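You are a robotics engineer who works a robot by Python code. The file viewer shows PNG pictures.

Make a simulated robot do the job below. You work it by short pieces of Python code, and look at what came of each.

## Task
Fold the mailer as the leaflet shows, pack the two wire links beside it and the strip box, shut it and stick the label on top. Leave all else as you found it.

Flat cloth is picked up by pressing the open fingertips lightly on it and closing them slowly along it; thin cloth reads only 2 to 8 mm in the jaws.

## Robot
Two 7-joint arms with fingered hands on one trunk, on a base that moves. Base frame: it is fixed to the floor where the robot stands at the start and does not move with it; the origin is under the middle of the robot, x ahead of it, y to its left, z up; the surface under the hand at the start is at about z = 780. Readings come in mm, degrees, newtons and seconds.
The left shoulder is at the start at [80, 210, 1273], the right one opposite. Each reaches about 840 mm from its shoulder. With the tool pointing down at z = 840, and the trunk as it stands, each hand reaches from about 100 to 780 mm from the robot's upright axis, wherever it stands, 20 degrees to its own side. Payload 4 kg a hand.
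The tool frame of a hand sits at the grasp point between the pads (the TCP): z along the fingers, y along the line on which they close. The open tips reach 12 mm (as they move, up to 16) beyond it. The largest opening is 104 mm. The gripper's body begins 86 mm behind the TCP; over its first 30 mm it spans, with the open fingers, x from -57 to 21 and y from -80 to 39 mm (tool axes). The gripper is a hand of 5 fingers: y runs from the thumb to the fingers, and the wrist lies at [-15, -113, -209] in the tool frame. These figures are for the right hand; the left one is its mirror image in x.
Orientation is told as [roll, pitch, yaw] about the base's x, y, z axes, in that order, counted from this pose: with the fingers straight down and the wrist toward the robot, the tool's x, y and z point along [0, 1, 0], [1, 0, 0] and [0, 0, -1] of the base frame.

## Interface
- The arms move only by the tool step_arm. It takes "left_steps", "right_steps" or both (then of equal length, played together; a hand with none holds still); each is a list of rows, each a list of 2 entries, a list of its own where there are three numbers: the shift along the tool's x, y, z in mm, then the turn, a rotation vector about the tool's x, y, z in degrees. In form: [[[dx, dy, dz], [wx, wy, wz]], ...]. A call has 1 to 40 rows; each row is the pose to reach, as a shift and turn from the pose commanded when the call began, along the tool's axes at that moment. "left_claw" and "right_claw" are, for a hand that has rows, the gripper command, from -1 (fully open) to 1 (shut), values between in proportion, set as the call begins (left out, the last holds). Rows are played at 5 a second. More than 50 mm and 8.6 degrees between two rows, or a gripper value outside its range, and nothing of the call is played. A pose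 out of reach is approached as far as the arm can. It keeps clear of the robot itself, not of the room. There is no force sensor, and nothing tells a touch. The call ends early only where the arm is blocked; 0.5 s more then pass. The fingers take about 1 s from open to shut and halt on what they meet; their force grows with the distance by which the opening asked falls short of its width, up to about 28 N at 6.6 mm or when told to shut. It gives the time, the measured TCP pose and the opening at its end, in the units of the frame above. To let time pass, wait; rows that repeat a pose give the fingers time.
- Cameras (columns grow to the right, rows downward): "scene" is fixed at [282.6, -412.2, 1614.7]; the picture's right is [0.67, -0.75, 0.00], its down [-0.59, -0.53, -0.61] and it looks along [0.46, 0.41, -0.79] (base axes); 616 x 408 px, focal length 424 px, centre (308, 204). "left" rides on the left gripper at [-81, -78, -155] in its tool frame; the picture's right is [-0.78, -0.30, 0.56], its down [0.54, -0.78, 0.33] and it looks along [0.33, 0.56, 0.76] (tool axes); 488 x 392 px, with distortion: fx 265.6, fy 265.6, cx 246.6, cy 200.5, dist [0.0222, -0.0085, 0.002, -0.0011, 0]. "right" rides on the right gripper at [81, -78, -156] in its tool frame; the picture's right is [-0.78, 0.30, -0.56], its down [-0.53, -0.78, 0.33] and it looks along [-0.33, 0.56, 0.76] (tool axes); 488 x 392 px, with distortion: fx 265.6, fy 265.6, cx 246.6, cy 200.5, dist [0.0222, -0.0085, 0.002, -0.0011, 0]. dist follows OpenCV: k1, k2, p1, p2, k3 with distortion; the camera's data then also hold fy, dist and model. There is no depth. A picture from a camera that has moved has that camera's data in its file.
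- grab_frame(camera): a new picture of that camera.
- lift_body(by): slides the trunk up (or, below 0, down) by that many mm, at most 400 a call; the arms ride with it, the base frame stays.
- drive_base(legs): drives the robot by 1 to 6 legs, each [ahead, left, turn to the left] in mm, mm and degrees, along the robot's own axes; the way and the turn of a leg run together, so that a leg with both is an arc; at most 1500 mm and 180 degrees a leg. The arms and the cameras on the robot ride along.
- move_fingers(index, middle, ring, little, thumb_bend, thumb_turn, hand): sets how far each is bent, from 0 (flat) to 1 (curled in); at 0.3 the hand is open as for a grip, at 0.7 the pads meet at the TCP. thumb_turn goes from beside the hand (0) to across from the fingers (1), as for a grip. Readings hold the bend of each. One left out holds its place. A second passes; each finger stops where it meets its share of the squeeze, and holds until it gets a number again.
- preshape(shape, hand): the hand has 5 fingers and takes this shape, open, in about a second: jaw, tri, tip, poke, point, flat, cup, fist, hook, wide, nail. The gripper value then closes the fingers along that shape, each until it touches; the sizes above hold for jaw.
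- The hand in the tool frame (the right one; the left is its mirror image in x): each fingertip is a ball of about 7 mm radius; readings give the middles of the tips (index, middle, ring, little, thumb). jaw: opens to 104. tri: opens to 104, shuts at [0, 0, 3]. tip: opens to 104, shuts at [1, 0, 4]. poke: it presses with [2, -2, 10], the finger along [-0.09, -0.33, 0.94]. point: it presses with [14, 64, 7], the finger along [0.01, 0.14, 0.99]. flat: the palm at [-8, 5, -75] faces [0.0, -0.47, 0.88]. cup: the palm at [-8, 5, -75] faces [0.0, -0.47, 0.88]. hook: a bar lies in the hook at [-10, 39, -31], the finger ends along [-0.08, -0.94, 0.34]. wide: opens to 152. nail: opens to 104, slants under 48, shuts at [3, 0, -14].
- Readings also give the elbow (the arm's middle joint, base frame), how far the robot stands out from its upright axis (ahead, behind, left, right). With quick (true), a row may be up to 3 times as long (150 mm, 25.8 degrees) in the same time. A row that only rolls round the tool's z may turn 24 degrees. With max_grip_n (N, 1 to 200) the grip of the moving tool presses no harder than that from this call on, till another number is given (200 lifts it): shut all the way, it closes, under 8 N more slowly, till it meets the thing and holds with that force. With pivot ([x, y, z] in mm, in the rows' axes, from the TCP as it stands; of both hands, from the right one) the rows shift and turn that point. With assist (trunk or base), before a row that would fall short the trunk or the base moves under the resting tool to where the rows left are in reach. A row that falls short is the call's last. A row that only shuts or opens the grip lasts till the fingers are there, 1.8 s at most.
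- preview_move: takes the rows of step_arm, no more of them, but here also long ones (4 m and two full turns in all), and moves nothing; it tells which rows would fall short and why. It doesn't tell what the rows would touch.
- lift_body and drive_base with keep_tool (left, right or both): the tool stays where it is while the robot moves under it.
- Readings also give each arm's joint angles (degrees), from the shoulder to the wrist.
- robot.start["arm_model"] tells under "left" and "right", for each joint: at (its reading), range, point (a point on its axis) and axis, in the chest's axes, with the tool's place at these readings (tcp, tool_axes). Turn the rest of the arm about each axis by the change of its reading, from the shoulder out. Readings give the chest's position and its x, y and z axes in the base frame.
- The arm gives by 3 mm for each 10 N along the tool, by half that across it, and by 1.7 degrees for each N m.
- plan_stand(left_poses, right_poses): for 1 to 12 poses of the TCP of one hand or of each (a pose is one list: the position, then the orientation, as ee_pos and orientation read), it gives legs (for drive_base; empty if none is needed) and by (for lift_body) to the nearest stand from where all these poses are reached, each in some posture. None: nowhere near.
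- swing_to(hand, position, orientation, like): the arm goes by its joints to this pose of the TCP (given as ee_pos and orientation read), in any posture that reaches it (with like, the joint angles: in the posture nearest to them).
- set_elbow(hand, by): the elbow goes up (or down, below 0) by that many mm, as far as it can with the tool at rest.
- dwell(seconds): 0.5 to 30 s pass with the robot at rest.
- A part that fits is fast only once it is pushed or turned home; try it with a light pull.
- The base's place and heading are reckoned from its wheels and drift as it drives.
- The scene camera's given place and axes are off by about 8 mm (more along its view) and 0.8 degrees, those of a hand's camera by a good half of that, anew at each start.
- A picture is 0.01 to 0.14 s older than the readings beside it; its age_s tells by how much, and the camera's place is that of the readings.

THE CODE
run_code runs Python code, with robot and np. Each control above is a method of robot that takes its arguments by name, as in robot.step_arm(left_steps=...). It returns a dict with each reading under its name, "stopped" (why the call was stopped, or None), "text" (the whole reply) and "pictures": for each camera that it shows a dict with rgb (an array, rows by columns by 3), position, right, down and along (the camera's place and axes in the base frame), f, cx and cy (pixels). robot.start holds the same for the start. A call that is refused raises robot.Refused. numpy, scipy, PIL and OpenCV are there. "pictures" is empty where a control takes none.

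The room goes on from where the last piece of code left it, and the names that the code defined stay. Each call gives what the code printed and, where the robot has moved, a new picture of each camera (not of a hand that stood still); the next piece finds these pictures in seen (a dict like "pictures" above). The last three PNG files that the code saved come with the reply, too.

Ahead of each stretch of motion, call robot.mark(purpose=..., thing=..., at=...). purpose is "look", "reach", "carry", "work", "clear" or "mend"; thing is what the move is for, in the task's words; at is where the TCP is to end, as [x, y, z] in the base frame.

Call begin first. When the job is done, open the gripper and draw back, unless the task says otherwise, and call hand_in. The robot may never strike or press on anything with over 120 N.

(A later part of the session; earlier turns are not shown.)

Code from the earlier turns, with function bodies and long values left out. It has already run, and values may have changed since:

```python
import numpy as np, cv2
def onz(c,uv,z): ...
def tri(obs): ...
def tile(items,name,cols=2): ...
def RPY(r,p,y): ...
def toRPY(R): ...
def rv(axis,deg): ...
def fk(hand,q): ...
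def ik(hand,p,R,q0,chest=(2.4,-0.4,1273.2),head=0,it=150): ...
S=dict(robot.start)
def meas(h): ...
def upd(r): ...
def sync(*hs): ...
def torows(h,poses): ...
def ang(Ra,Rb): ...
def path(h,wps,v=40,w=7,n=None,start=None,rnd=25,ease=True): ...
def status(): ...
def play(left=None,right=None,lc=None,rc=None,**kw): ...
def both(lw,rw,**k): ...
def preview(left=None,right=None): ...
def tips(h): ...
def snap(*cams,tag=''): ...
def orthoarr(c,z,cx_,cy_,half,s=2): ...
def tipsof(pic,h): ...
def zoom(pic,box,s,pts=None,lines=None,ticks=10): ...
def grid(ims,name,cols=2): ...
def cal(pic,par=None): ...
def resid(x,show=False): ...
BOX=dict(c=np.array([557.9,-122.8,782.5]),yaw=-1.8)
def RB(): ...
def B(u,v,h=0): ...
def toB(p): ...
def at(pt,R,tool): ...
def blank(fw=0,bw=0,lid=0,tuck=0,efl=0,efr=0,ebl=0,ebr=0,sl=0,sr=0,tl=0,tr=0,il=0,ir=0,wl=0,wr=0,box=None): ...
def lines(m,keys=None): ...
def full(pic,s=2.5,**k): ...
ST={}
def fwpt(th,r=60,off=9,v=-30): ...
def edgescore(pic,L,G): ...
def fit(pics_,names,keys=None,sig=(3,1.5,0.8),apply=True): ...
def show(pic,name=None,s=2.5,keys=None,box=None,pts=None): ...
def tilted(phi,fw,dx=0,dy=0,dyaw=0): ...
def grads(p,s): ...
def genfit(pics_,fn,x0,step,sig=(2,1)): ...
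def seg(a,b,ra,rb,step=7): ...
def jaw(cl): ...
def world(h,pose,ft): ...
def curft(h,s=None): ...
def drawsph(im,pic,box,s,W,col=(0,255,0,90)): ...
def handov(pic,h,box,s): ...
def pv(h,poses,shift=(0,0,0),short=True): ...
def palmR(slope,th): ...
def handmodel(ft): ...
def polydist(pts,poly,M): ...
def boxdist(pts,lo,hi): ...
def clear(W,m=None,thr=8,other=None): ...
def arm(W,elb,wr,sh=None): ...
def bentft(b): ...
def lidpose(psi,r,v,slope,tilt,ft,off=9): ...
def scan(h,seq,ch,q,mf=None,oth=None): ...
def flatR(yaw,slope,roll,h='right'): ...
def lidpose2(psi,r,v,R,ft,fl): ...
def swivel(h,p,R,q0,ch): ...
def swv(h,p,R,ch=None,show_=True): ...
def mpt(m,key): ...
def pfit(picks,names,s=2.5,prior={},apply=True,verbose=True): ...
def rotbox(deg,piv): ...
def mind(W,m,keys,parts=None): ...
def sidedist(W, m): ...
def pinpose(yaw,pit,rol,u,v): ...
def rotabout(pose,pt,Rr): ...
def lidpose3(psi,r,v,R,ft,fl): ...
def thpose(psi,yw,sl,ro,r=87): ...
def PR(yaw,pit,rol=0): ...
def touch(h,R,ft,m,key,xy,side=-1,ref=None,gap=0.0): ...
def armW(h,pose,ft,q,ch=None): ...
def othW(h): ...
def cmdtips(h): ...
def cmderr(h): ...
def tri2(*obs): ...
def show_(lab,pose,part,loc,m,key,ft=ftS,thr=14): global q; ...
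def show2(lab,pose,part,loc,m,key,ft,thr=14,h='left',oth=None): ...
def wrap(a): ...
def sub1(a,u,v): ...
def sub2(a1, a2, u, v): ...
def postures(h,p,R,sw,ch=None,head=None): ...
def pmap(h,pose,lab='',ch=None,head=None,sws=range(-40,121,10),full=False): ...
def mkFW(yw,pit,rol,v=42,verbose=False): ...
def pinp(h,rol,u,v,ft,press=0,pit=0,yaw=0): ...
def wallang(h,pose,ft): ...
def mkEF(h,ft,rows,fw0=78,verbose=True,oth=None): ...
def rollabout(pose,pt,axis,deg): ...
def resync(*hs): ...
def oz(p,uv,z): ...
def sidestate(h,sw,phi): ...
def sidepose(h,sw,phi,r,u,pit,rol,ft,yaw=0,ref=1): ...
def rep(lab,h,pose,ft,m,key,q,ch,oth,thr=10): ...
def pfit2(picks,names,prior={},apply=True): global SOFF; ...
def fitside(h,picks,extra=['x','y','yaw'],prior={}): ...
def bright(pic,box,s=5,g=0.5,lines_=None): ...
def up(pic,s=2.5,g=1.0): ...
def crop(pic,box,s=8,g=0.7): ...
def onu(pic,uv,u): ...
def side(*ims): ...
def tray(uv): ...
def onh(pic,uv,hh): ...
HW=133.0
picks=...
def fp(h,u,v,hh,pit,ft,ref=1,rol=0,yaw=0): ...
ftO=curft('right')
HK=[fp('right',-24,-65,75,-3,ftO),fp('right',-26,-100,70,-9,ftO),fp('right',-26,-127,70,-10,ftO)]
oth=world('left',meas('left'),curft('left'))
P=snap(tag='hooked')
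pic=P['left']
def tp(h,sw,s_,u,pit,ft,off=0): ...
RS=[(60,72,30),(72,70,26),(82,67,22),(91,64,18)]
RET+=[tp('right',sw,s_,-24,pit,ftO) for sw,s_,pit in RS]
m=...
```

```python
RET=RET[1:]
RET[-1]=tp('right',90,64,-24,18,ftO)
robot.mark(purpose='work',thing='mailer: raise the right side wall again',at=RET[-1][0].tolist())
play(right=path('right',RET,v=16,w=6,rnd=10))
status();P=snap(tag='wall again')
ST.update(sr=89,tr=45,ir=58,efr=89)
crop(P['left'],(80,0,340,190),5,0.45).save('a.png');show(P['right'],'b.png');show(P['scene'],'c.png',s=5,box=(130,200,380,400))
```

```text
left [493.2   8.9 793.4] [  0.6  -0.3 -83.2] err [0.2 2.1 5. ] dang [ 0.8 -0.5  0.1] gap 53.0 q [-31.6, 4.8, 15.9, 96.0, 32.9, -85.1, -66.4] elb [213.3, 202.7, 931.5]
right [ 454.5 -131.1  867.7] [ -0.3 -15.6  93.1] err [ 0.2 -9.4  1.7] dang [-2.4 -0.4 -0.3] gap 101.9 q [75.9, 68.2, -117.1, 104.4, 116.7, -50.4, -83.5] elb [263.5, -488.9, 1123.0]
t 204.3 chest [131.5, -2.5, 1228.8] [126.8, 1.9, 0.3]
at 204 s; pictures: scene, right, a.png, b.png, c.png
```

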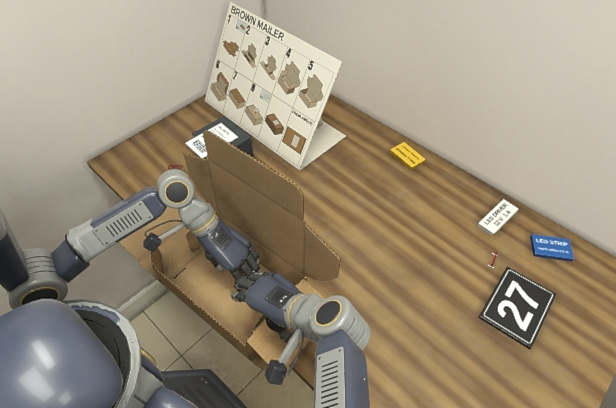

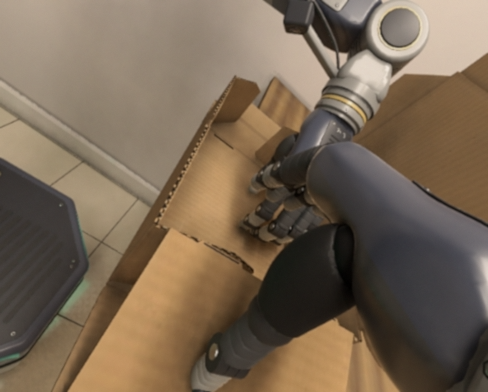

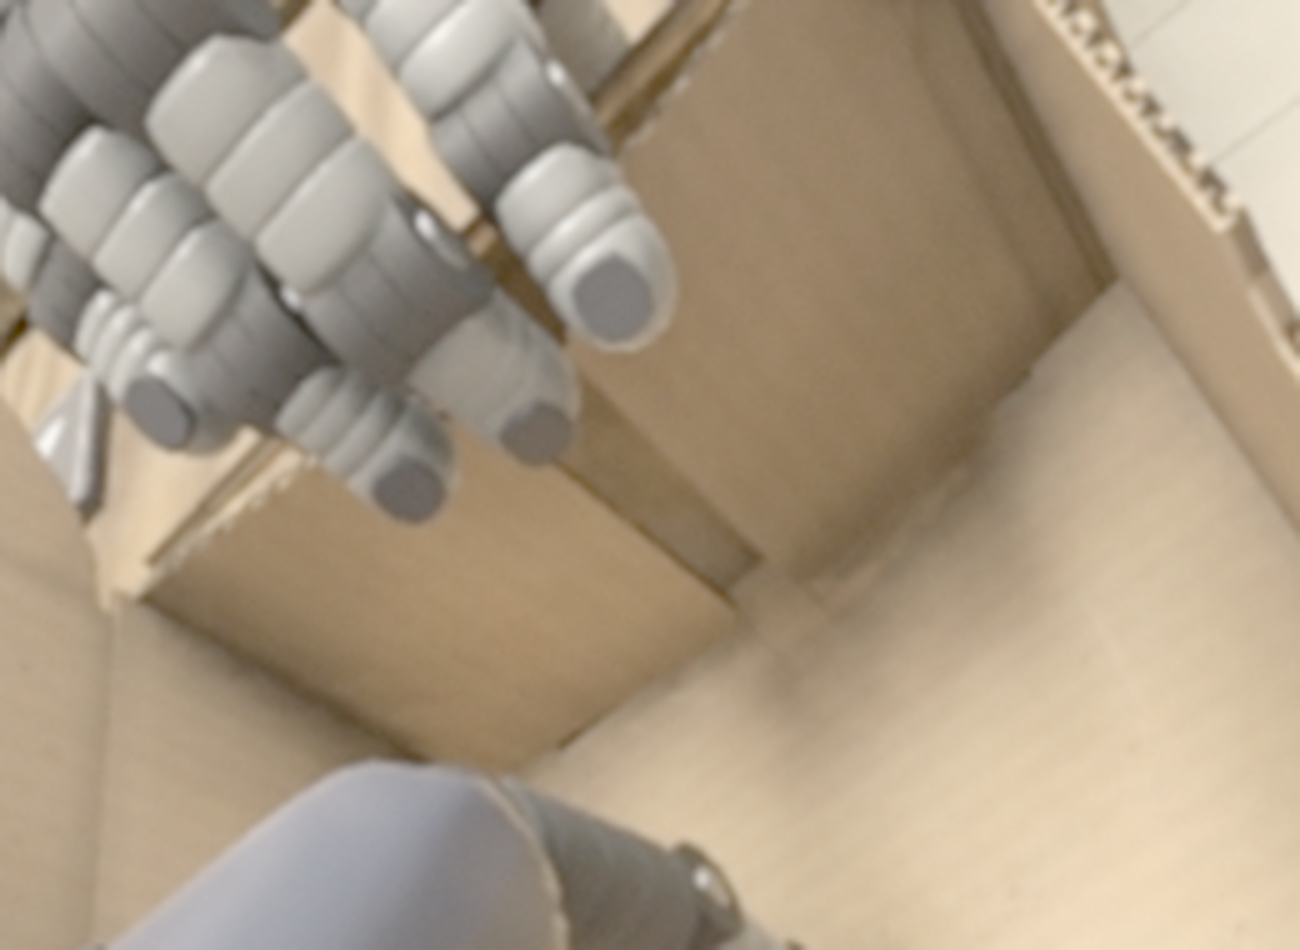

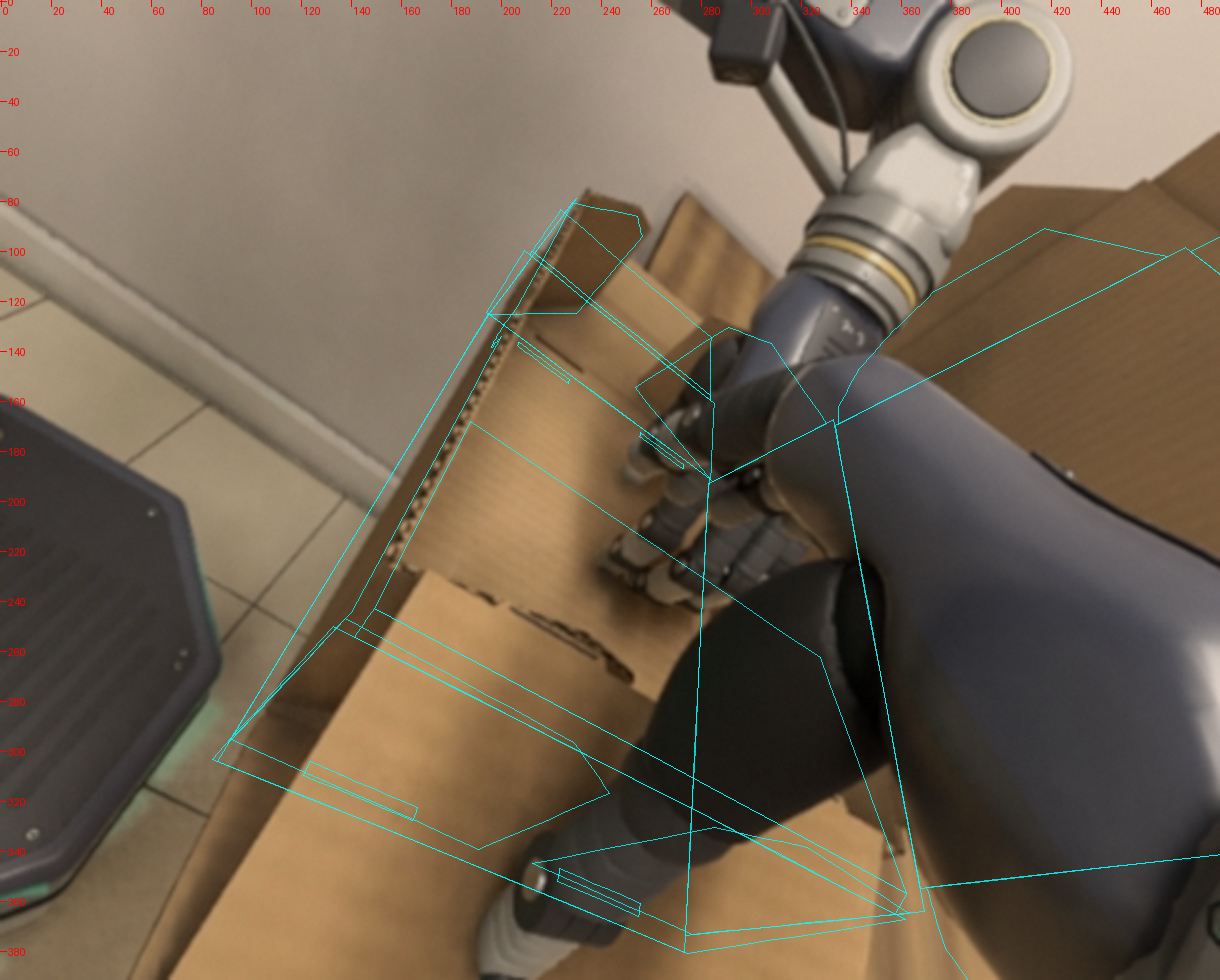

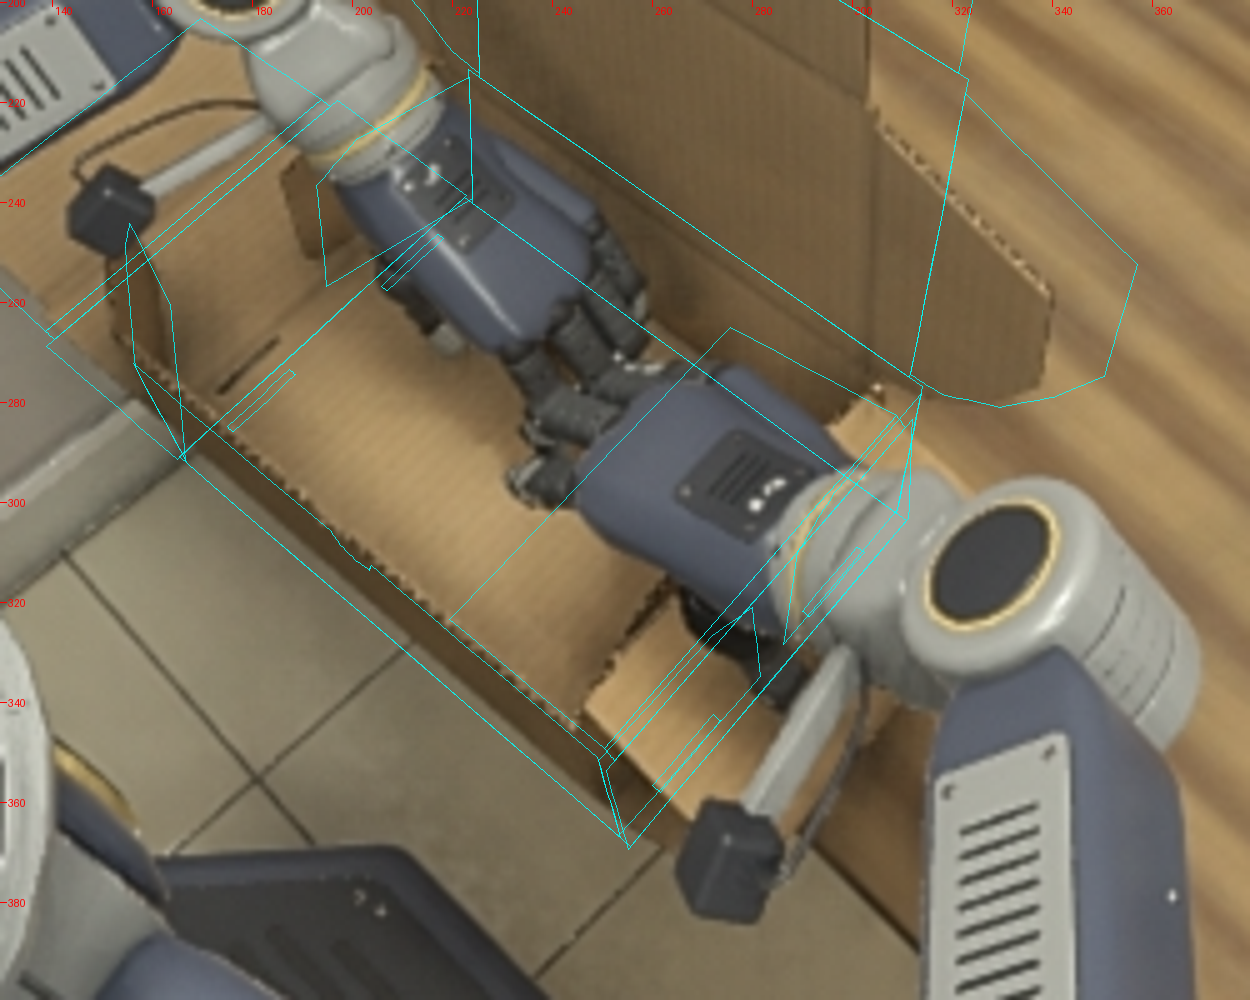

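```python
up(P['left'],2.5,0.6).save('a.png');up(P['right'],2.5,0.6).save('b.png');crop(P['scene'],(130,120,380,400),4,0.7).save('c.png')
print(np.round([toB(t) for t in tips('right')]),S['right_bend'])
```

```text
[[ -30.  -39.   98.]
 [ -12.  -38.   98.]
 [   4.  -40.  101.]
 [  19.  -47.  119.]
 [ -23. -168.   69.]] [0.3, 0.3, 0.3, 0.31, 0.14, 0.97]
at 204 s; pictures: a.png, b.png, c.png
```

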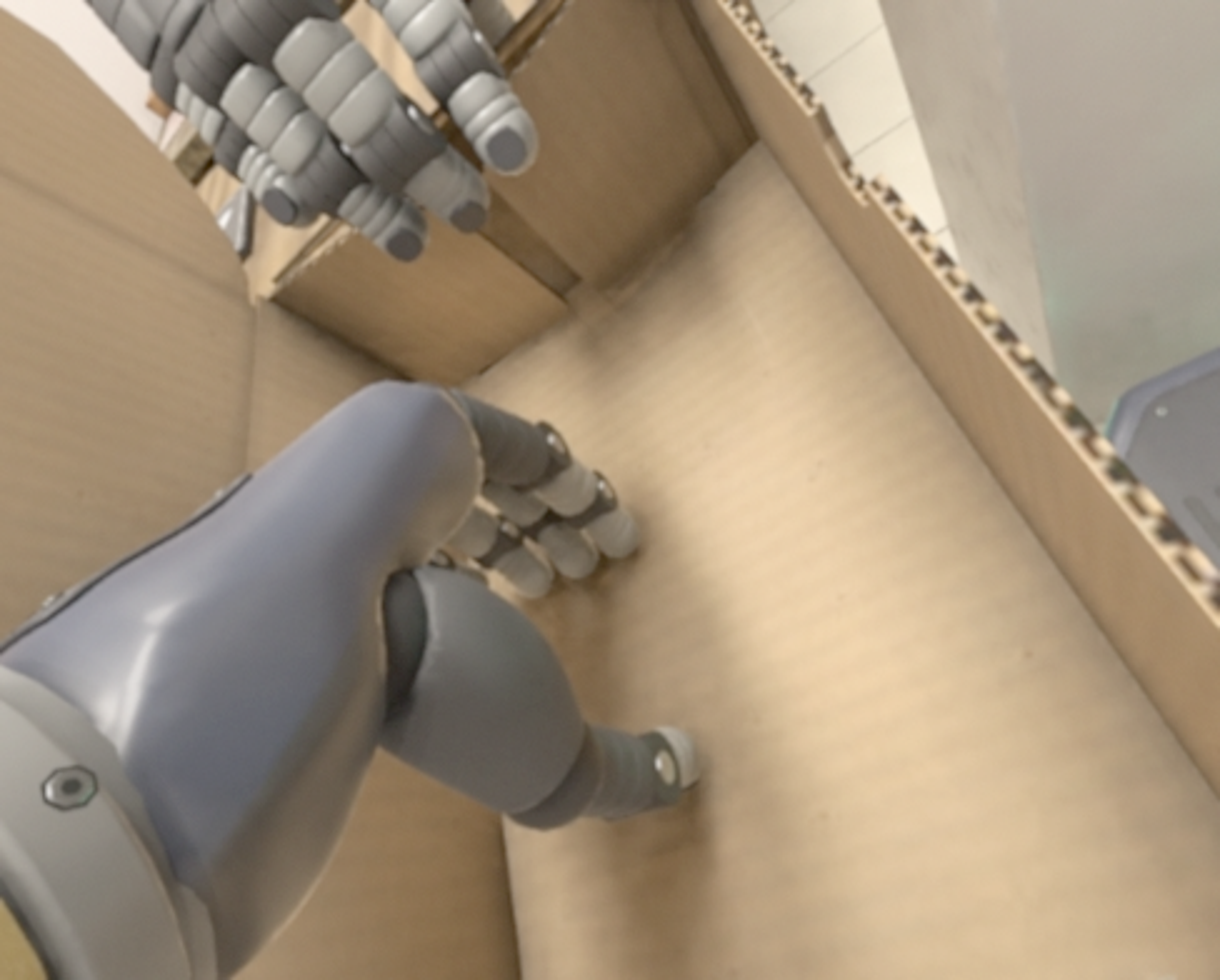

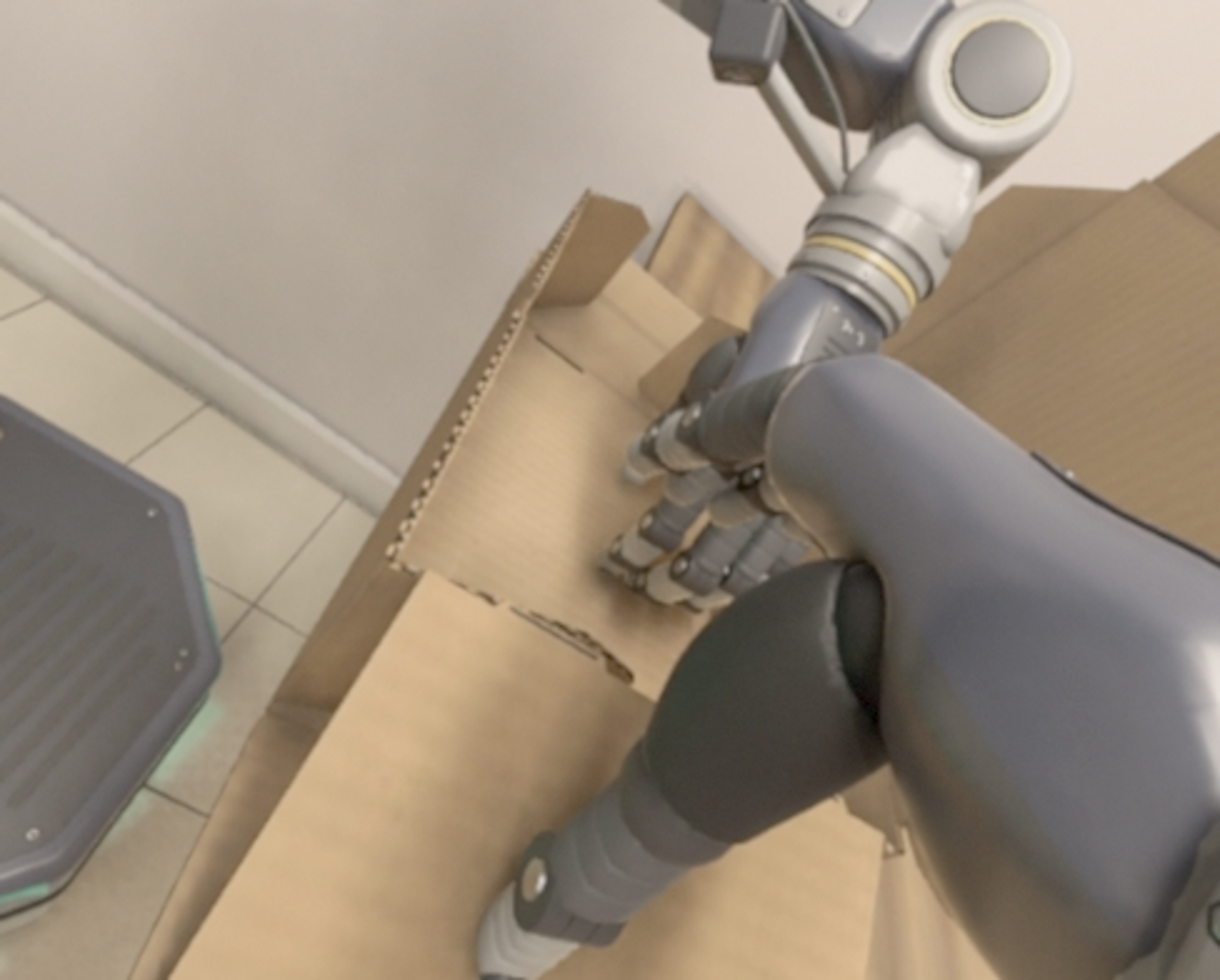

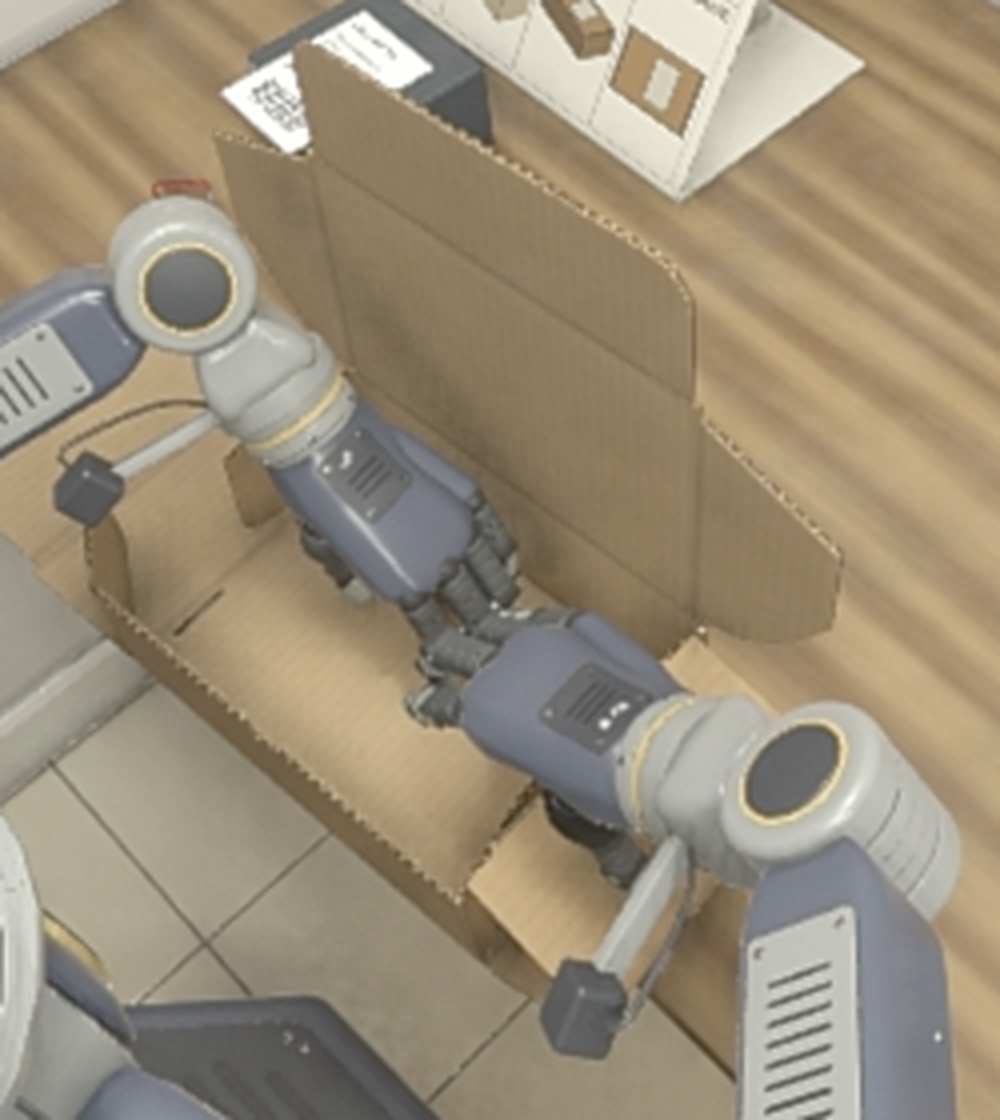

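```python
ST.update(sr=30,tr=50,ir=65,efr=96,ebr=92,bw=90)
sc=lambda x,y,s=4,o=(130,120):((x/s+o[0])*2.5,(y/s+o[1])*2.5)
picks=[(P['left'],{('fw',4):(868,200),('fw',0):(760,140),('efr',1):(600,296),('ebr',1):(572,303),('bw',1):(262,300)}),
(P['right'],{('ir',1):(428,572),('sr',0):(272,712),('fw',1):(395,560),('fw',7):(590,192),('slot1-1',1):(537,337),('slot1-1',0):(582,372),('lid',2):(1150,182)}),
(P['scene'],{('ir',1):sc(470,882),('ir',2):sc(700,640),('fw',1):sc(458,898),('fw',7):sc(95,588),('lid',1):sc(695,400),('lid',2):sc(312,152),('wr',4):sc(842,555),('slot1-1',1):sc(175,635),('slot1-1',0):sc(222,592)})]
pfit2(picks,['x','y','yaw','sr','tr','ir','fw','bw','efr','ebr'],prior={'tr':10,'ir':10})
print(onu(P['right'],np.array((130,980))/2.5-.5,-87.5),onu(P['right'],np.array((168,980))/2.5-.5,-82.5),onu(P['right'],np.array((428,572))/2.5-.5,-80),onu(P['right'],np.array((272,712))/2.5-.5,-87.5))
m=blank(**ST)
for k in ('sr','ir','efr','ebr'): print(k,np.round([toB(p) for p in m[k][:-1]]).tolist())
print(np.round([toB(t) for t in tips('right')]),np.round([toB(t) for t in tips('left')]))
show(P['right'],'b.png');show(P['left'],'a.png')
```

```text
c [477.93 -15.02 782.5 ] yaw 3.1 tilt [0 0] scene off [ 1.5 -1.5] {'fw': 88.4, 'bw': 87.1, 'lid': 0.0, 'wr': 1.0, 'ebr': 98.2, 'efl': 35.0, 'ebl': 84.0, 'efr': 102.3, 'sr': 32.6, 'tr': 55.5, 'ir': 70.5}
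rms 3.01 [('left', ('fw', 4), [-5.2, -2.5]), ('left', ('bw', 1), [-4.1, -0.3]), ('right', ('fw', 1), [0.5, -2.7]), ('scene', ('wr', 4), [-1.9, 17.0])]
[ -87.5  -203.46   39.75] [ -82.5  -202.84   46.17] [ -80.   -127.16   85.09] [ -87.5  -141.17   17.47]
sr [[-88.0, -133.0, 0.0], [-88.0, -209.0, 48.0], [88.0, -209.0, 48.0], [87.0, -133.0, 0.0]]
ir [[-83.0, -209.0, 55.0], [-80.0, -129.0, 87.0], [80.0, -129.0, 87.0], [83.0, -209.0, 55.0]]
efr [[-86.0, -128.0, 3.0], [-7.0, -110.0, 5.0], [-8.0, -110.0, 72.0], [-30.0, -115.0, 85.0], [-88.0, -128.0, 83.0]]
ebr [[86.0, -128.0, 3.0], [6.0, -116.0, 7.0], [9.0, -116.0, 74.0], [31.0, -119.0, 87.0], [90.0, -128.0, 84.0]]
[[ -36.  -57.   98.]
 [ -18.  -56.   98.]
 [  -2.  -58.  101.]
 [  13.  -65.  119.]
 [ -28. -186.   69.]] [[ 13.  -9.   8.]
 [ 30.  -9.   8.]
 [ 46.  -9.  11.]
 [ 62. -10.  23.]
 [ 15.  60.   8.]]
at 204 s; pictures: b.png, a.png
```

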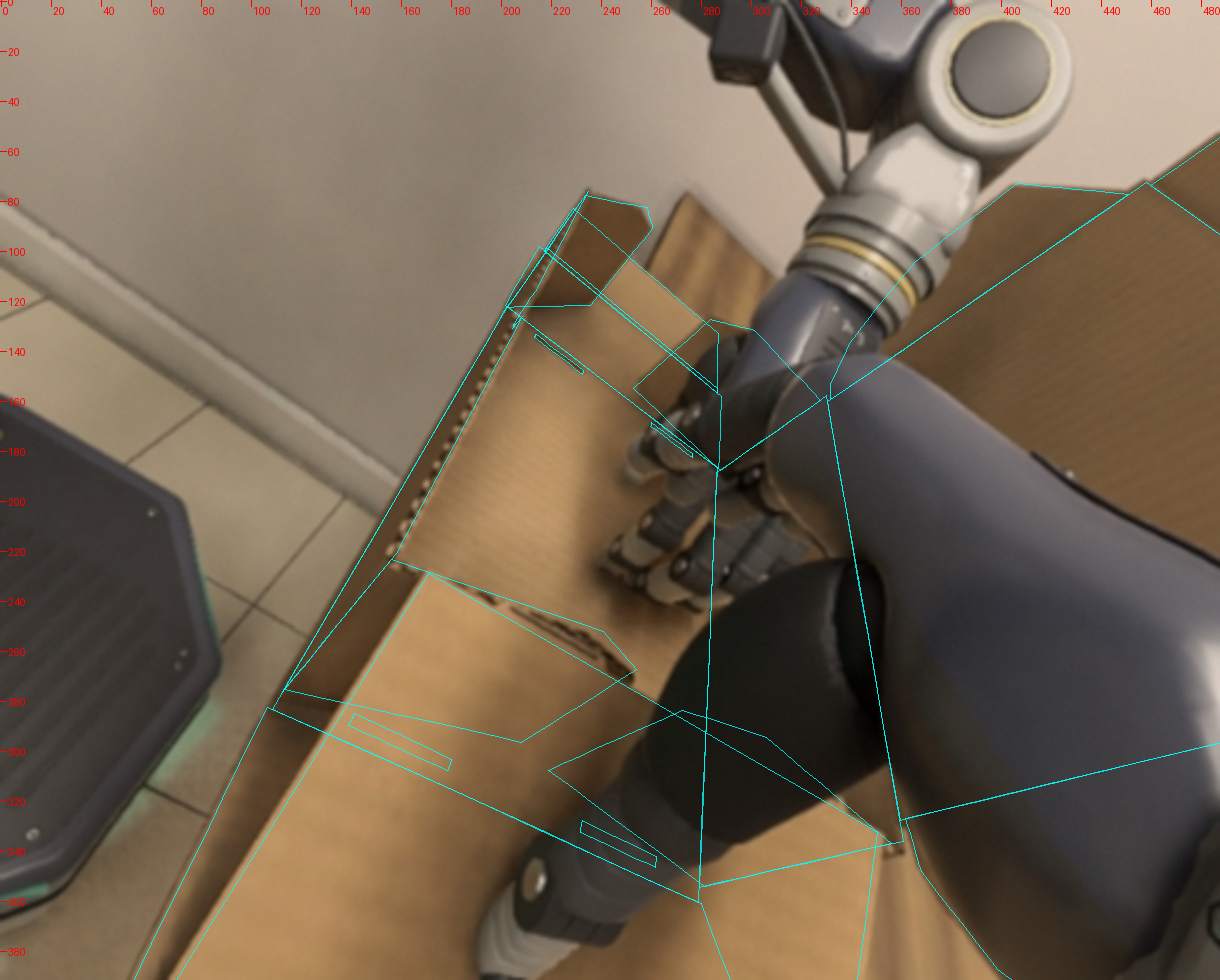

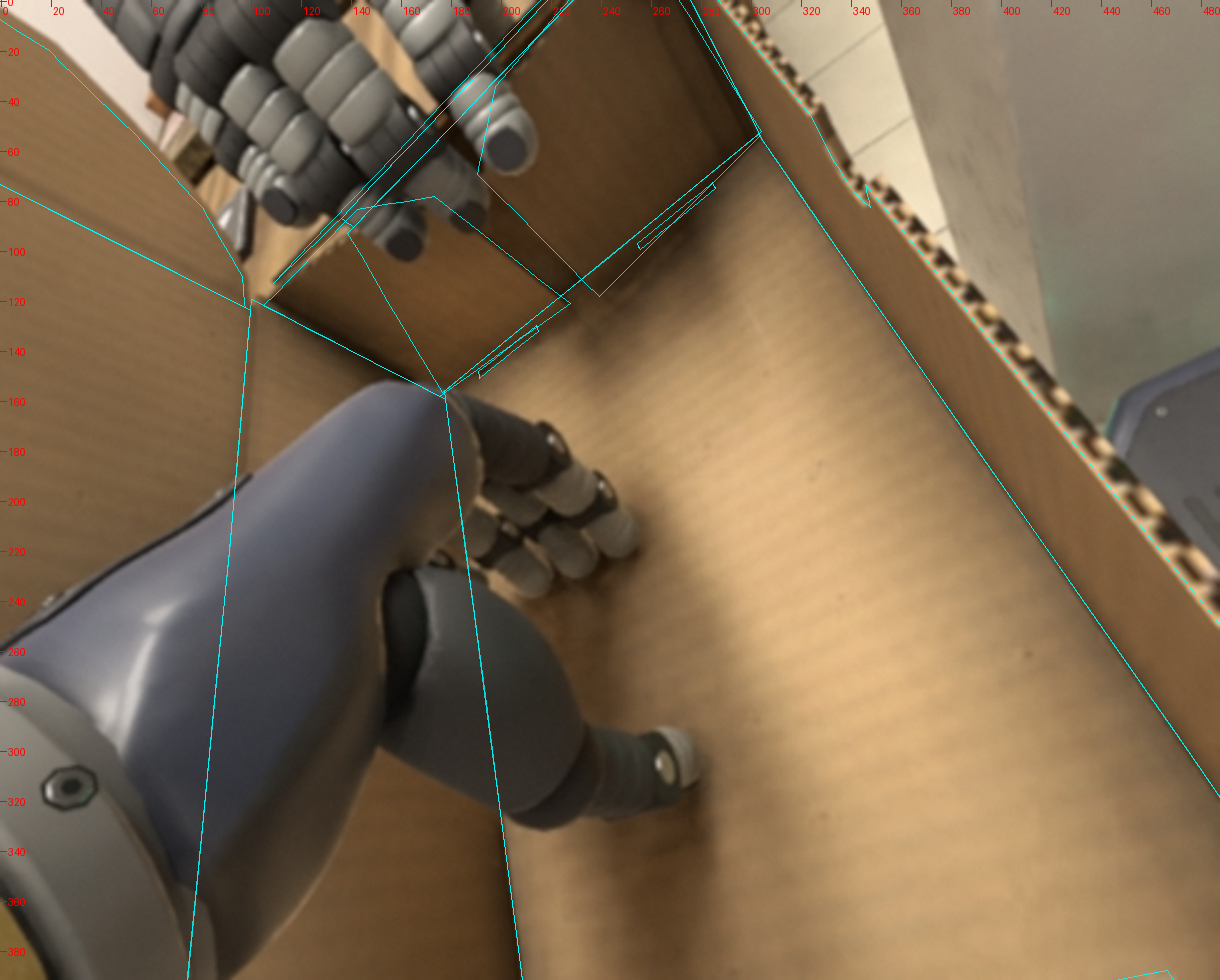

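```python
HK=[fp('right',-14,-78,106,4,ftO),fp('right',-6,-88,68,-12,ftO),fp('right',-4,-133,60,-12,ftO)]
oth=world('left',meas('left'),curft('left'))
for pose,(sw,ef) in zip(HK,((33,97),(35,97),(30,80))):
    m=blank(**{**ST,'sr':sw,'efr':ef,'ebr':ef,'tr':47,'ir':60,'bw':84});W=world('right',pose,ftO)
    print(np.round(toB(pose[0])),clear(W,m,thr=6,other=oth),np.round([toB(pose[0]+pose[1]@t) for t in ftO]).tolist())
t=pv('right',HK);print(t)
if 'every row' in t:
    robot.mark(purpose='mend',thing='mailer: lift off the flap and draw both right ears outward',at=HK[-1][0].tolist())
    play(right=path('right',HK,v=13,w=6,rnd=10))
    status();P=snap(tag='hooked2')
    crop(P['left'],(60,0,340,190),5,0.5).save('a.png');up(P['right'],2.5,0.6).save('b.png');crop(P['scene'],(130,120,380,400),4,0.7).save('c.png')
```

```text
[ -25. -138.  106.]  [[-32.0, -79.0, 108.0], [-14.0, -78.0, 106.0], [2.0, -79.0, 110.0], [17.0, -82.0, 128.0], [-26.0, -196.0, 100.0]]
[ -17. -146.   84.]  [[-24.0, -88.0, 70.0], [-6.0, -88.0, 68.0], [10.0, -88.0, 72.0], [25.0, -86.0, 91.0], [-18.0, -203.0, 95.0]]
[ -15. -191.   76.] index-efr -3, index-ir -1, middle-efr 1, middle-ir 2, ring-ebr 0, ring-ir 1, little-ebr -2, little-ir -1 [[-22.0, -133.0, 62.0], [-4.0, -133.0, 60.0], [12.0, -133.0, 64.0], [27.0, -131.0, 83.0], [-16.0, -248.0, 87.0]]
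every row is in reach
left [494.2   7.  793.5] [  0.5  -0.4 -83.2] err [1.2 0.2 5.1] dang [ 0.7 -0.4  0.1] gap 50.1 q [-32.1, 4.9, 15.9, 96.2, 32.9, -85.1, -65.7] elb [212.0, 205.2, 928.7]
right [ 472.3 -206.1  860.2] [-0.1 12.  93.2] err [-0.6  0.2  1.3] dang [ 0.  -0.1  0.1] gap 101.1 q [63.6, 88.2, -121.1, 108.9, 101.3, -45.3, -58.6] elb [332.0, -485.7, 1227.6]
t 207.2 chest [132.4, -2.1, 1227.1] [126.8, 1.9, 0.3]
at 209 s; pictures: scene, right, left, a.png, b.png, c.png
```

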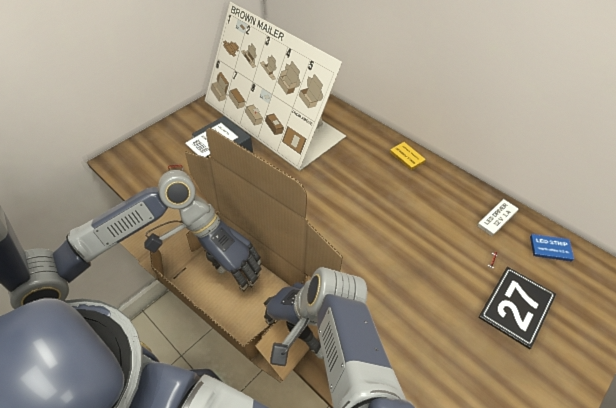

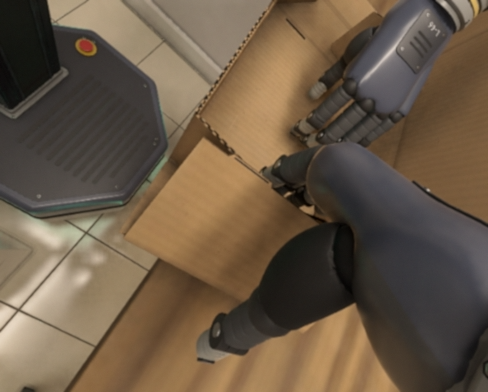

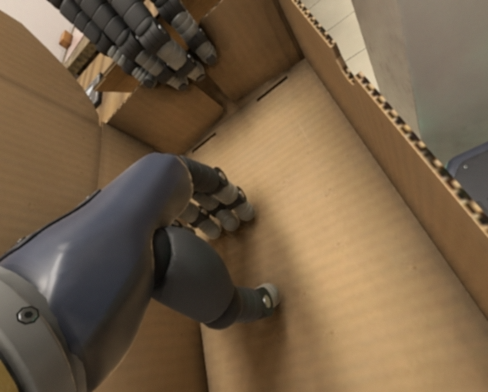

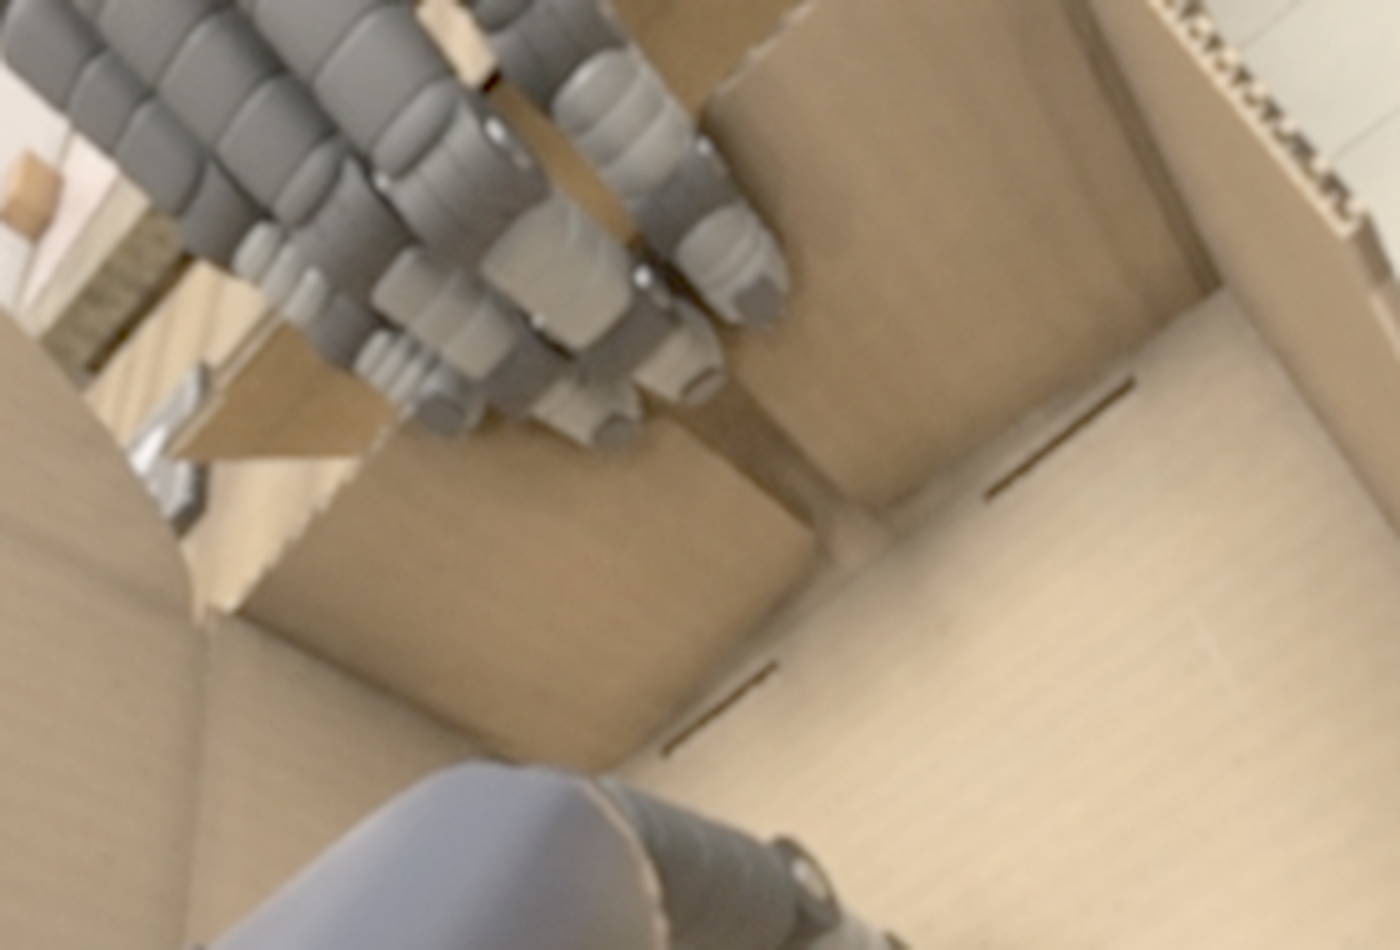

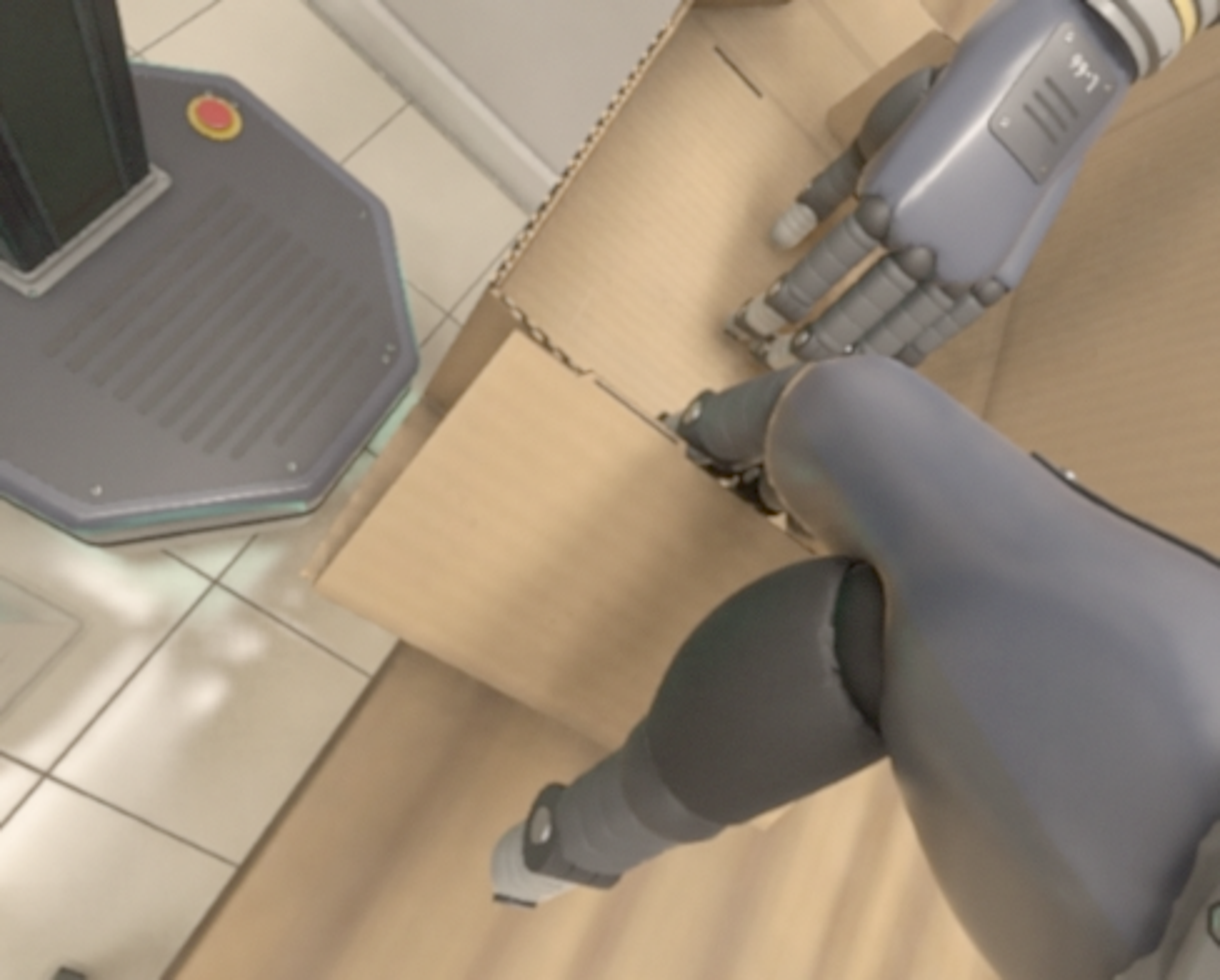

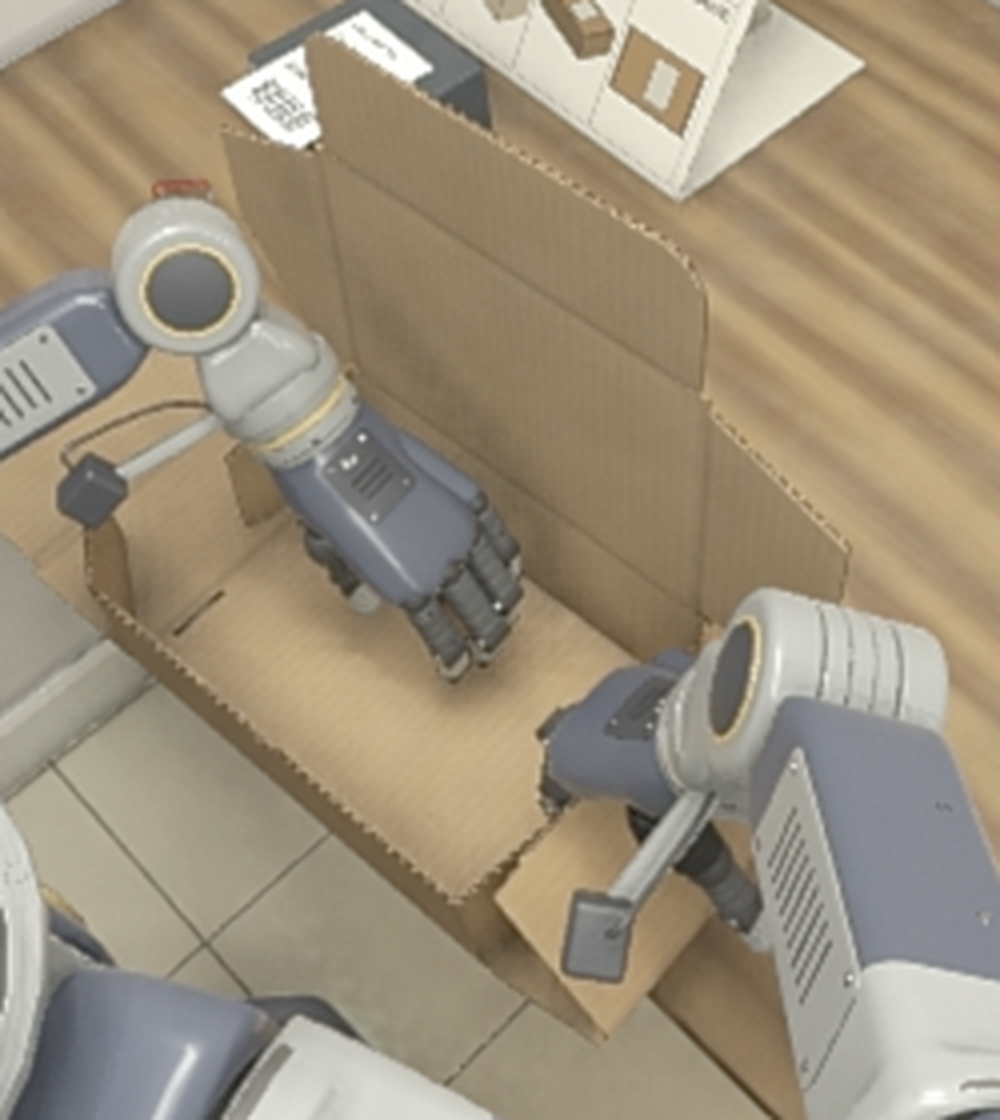

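```python
ST.update(sr=25,tr=47,ir=60,efr=83,ebr=84,bw=86)
lc=lambda x,y,s=5,o=(60,0):((x/s+o[0])*2.5,(y/s+o[1])*2.5)
picks=[(P['left'],{('fw',0):lc(1225,285),('efr',1):lc(868,515),('ebr',1):lc(822,540),('bw',1):lc(215,608),('ir',2):lc(172,457),('slot-1-1',1):lc(1135,381),('slot-1-1',0):lc(985,497),('slot-11',0):lc(777,662),('slot-11',1):lc(663,752),('efr',3):lc(708,100)}),
(P['right'],{('ir',1):(517,332),('sr',0):(420,402),('sr',1):(305,572),('ir',0):(315,585),('fw',1):(493,292),('slot1-1',1):(714,46),('slot1-1',0):(762,98),('ir',3):(765,830)}),
(P['scene'],{('ir',1):sc(495,895),('ir',0):sc(603,1040),('fw',1):sc(458,898),('fw',7):sc(95,588),('lid',1):sc(702,392),('lid',2):sc(322,145),('wr',5):sc(850,548),('slot1-1',1):sc(175,635),('slot1-1',0):sc(222,592)})]
pfit2(picks,['x','y','yaw','sr','tr','ir','fw','bw','efr','ebr'],prior={'tr':10,'ir':10})
m=blank(**ST)
for k in ('sr','ir','efr','ebr'): print(k,np.round([toB(p) for p in m[k][:-1]]).tolist())
print(np.round([toB(t) for t in tips('right')]))
show(P['right'],'b.png');show(P['left'],'a.png')
```

```text
c [477.31 -16.38 782.5 ] yaw 3.0 tilt [0 0] scene off [ 1.5 -0.4] {'fw': 87.8, 'bw': 86.4, 'lid': 0.0, 'wr': 1.0, 'ebr': 83.1, 'efl': 35.0, 'ebl': 84.0, 'efr': 82.8, 'sr': 29.4, 'tr': 46.0, 'ir': 67.2}
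rms 1.71 [('left', ('bw', 1), [-2.7, -1.0]), ('left', ('efr', 3), [-7.1, 1.7]), ('right', ('ir', 1), [0.3, -3.6]), ('right', ('sr', 1), [-3.2, 1.3]), ('right', ('fw', 1), [0.5, -5.0])]
sr [[-87.0, -133.0, 0.0], [-87.0, -211.0, 44.0], [88.0, -211.0, 44.0], [87.0, -133.0, 0.0]]
ir [[-83.0, -213.0, 50.0], [-80.0, -144.0, 103.0], [80.0, -144.0, 103.0], [83.0, -213.0, 50.0]]
efr [[-86.0, -128.0, 3.0], [-5.0, -138.0, 6.0], [-8.0, -138.0, 73.0], [-30.0, -135.0, 85.0], [-89.0, -128.0, 83.0]]
ebr [[86.0, -128.0, 3.0], [6.0, -137.0, 8.0], [10.0, -137.0, 75.0], [32.0, -135.0, 88.0], [91.0, -128.0, 84.0]]
[[ -21. -129.   63.]
 [  -4. -131.   61.]
 [  12. -131.   66.]
 [  28. -130.   84.]
 [ -14. -249.   88.]]
at 209 s; pictures: b.png, a.png
```

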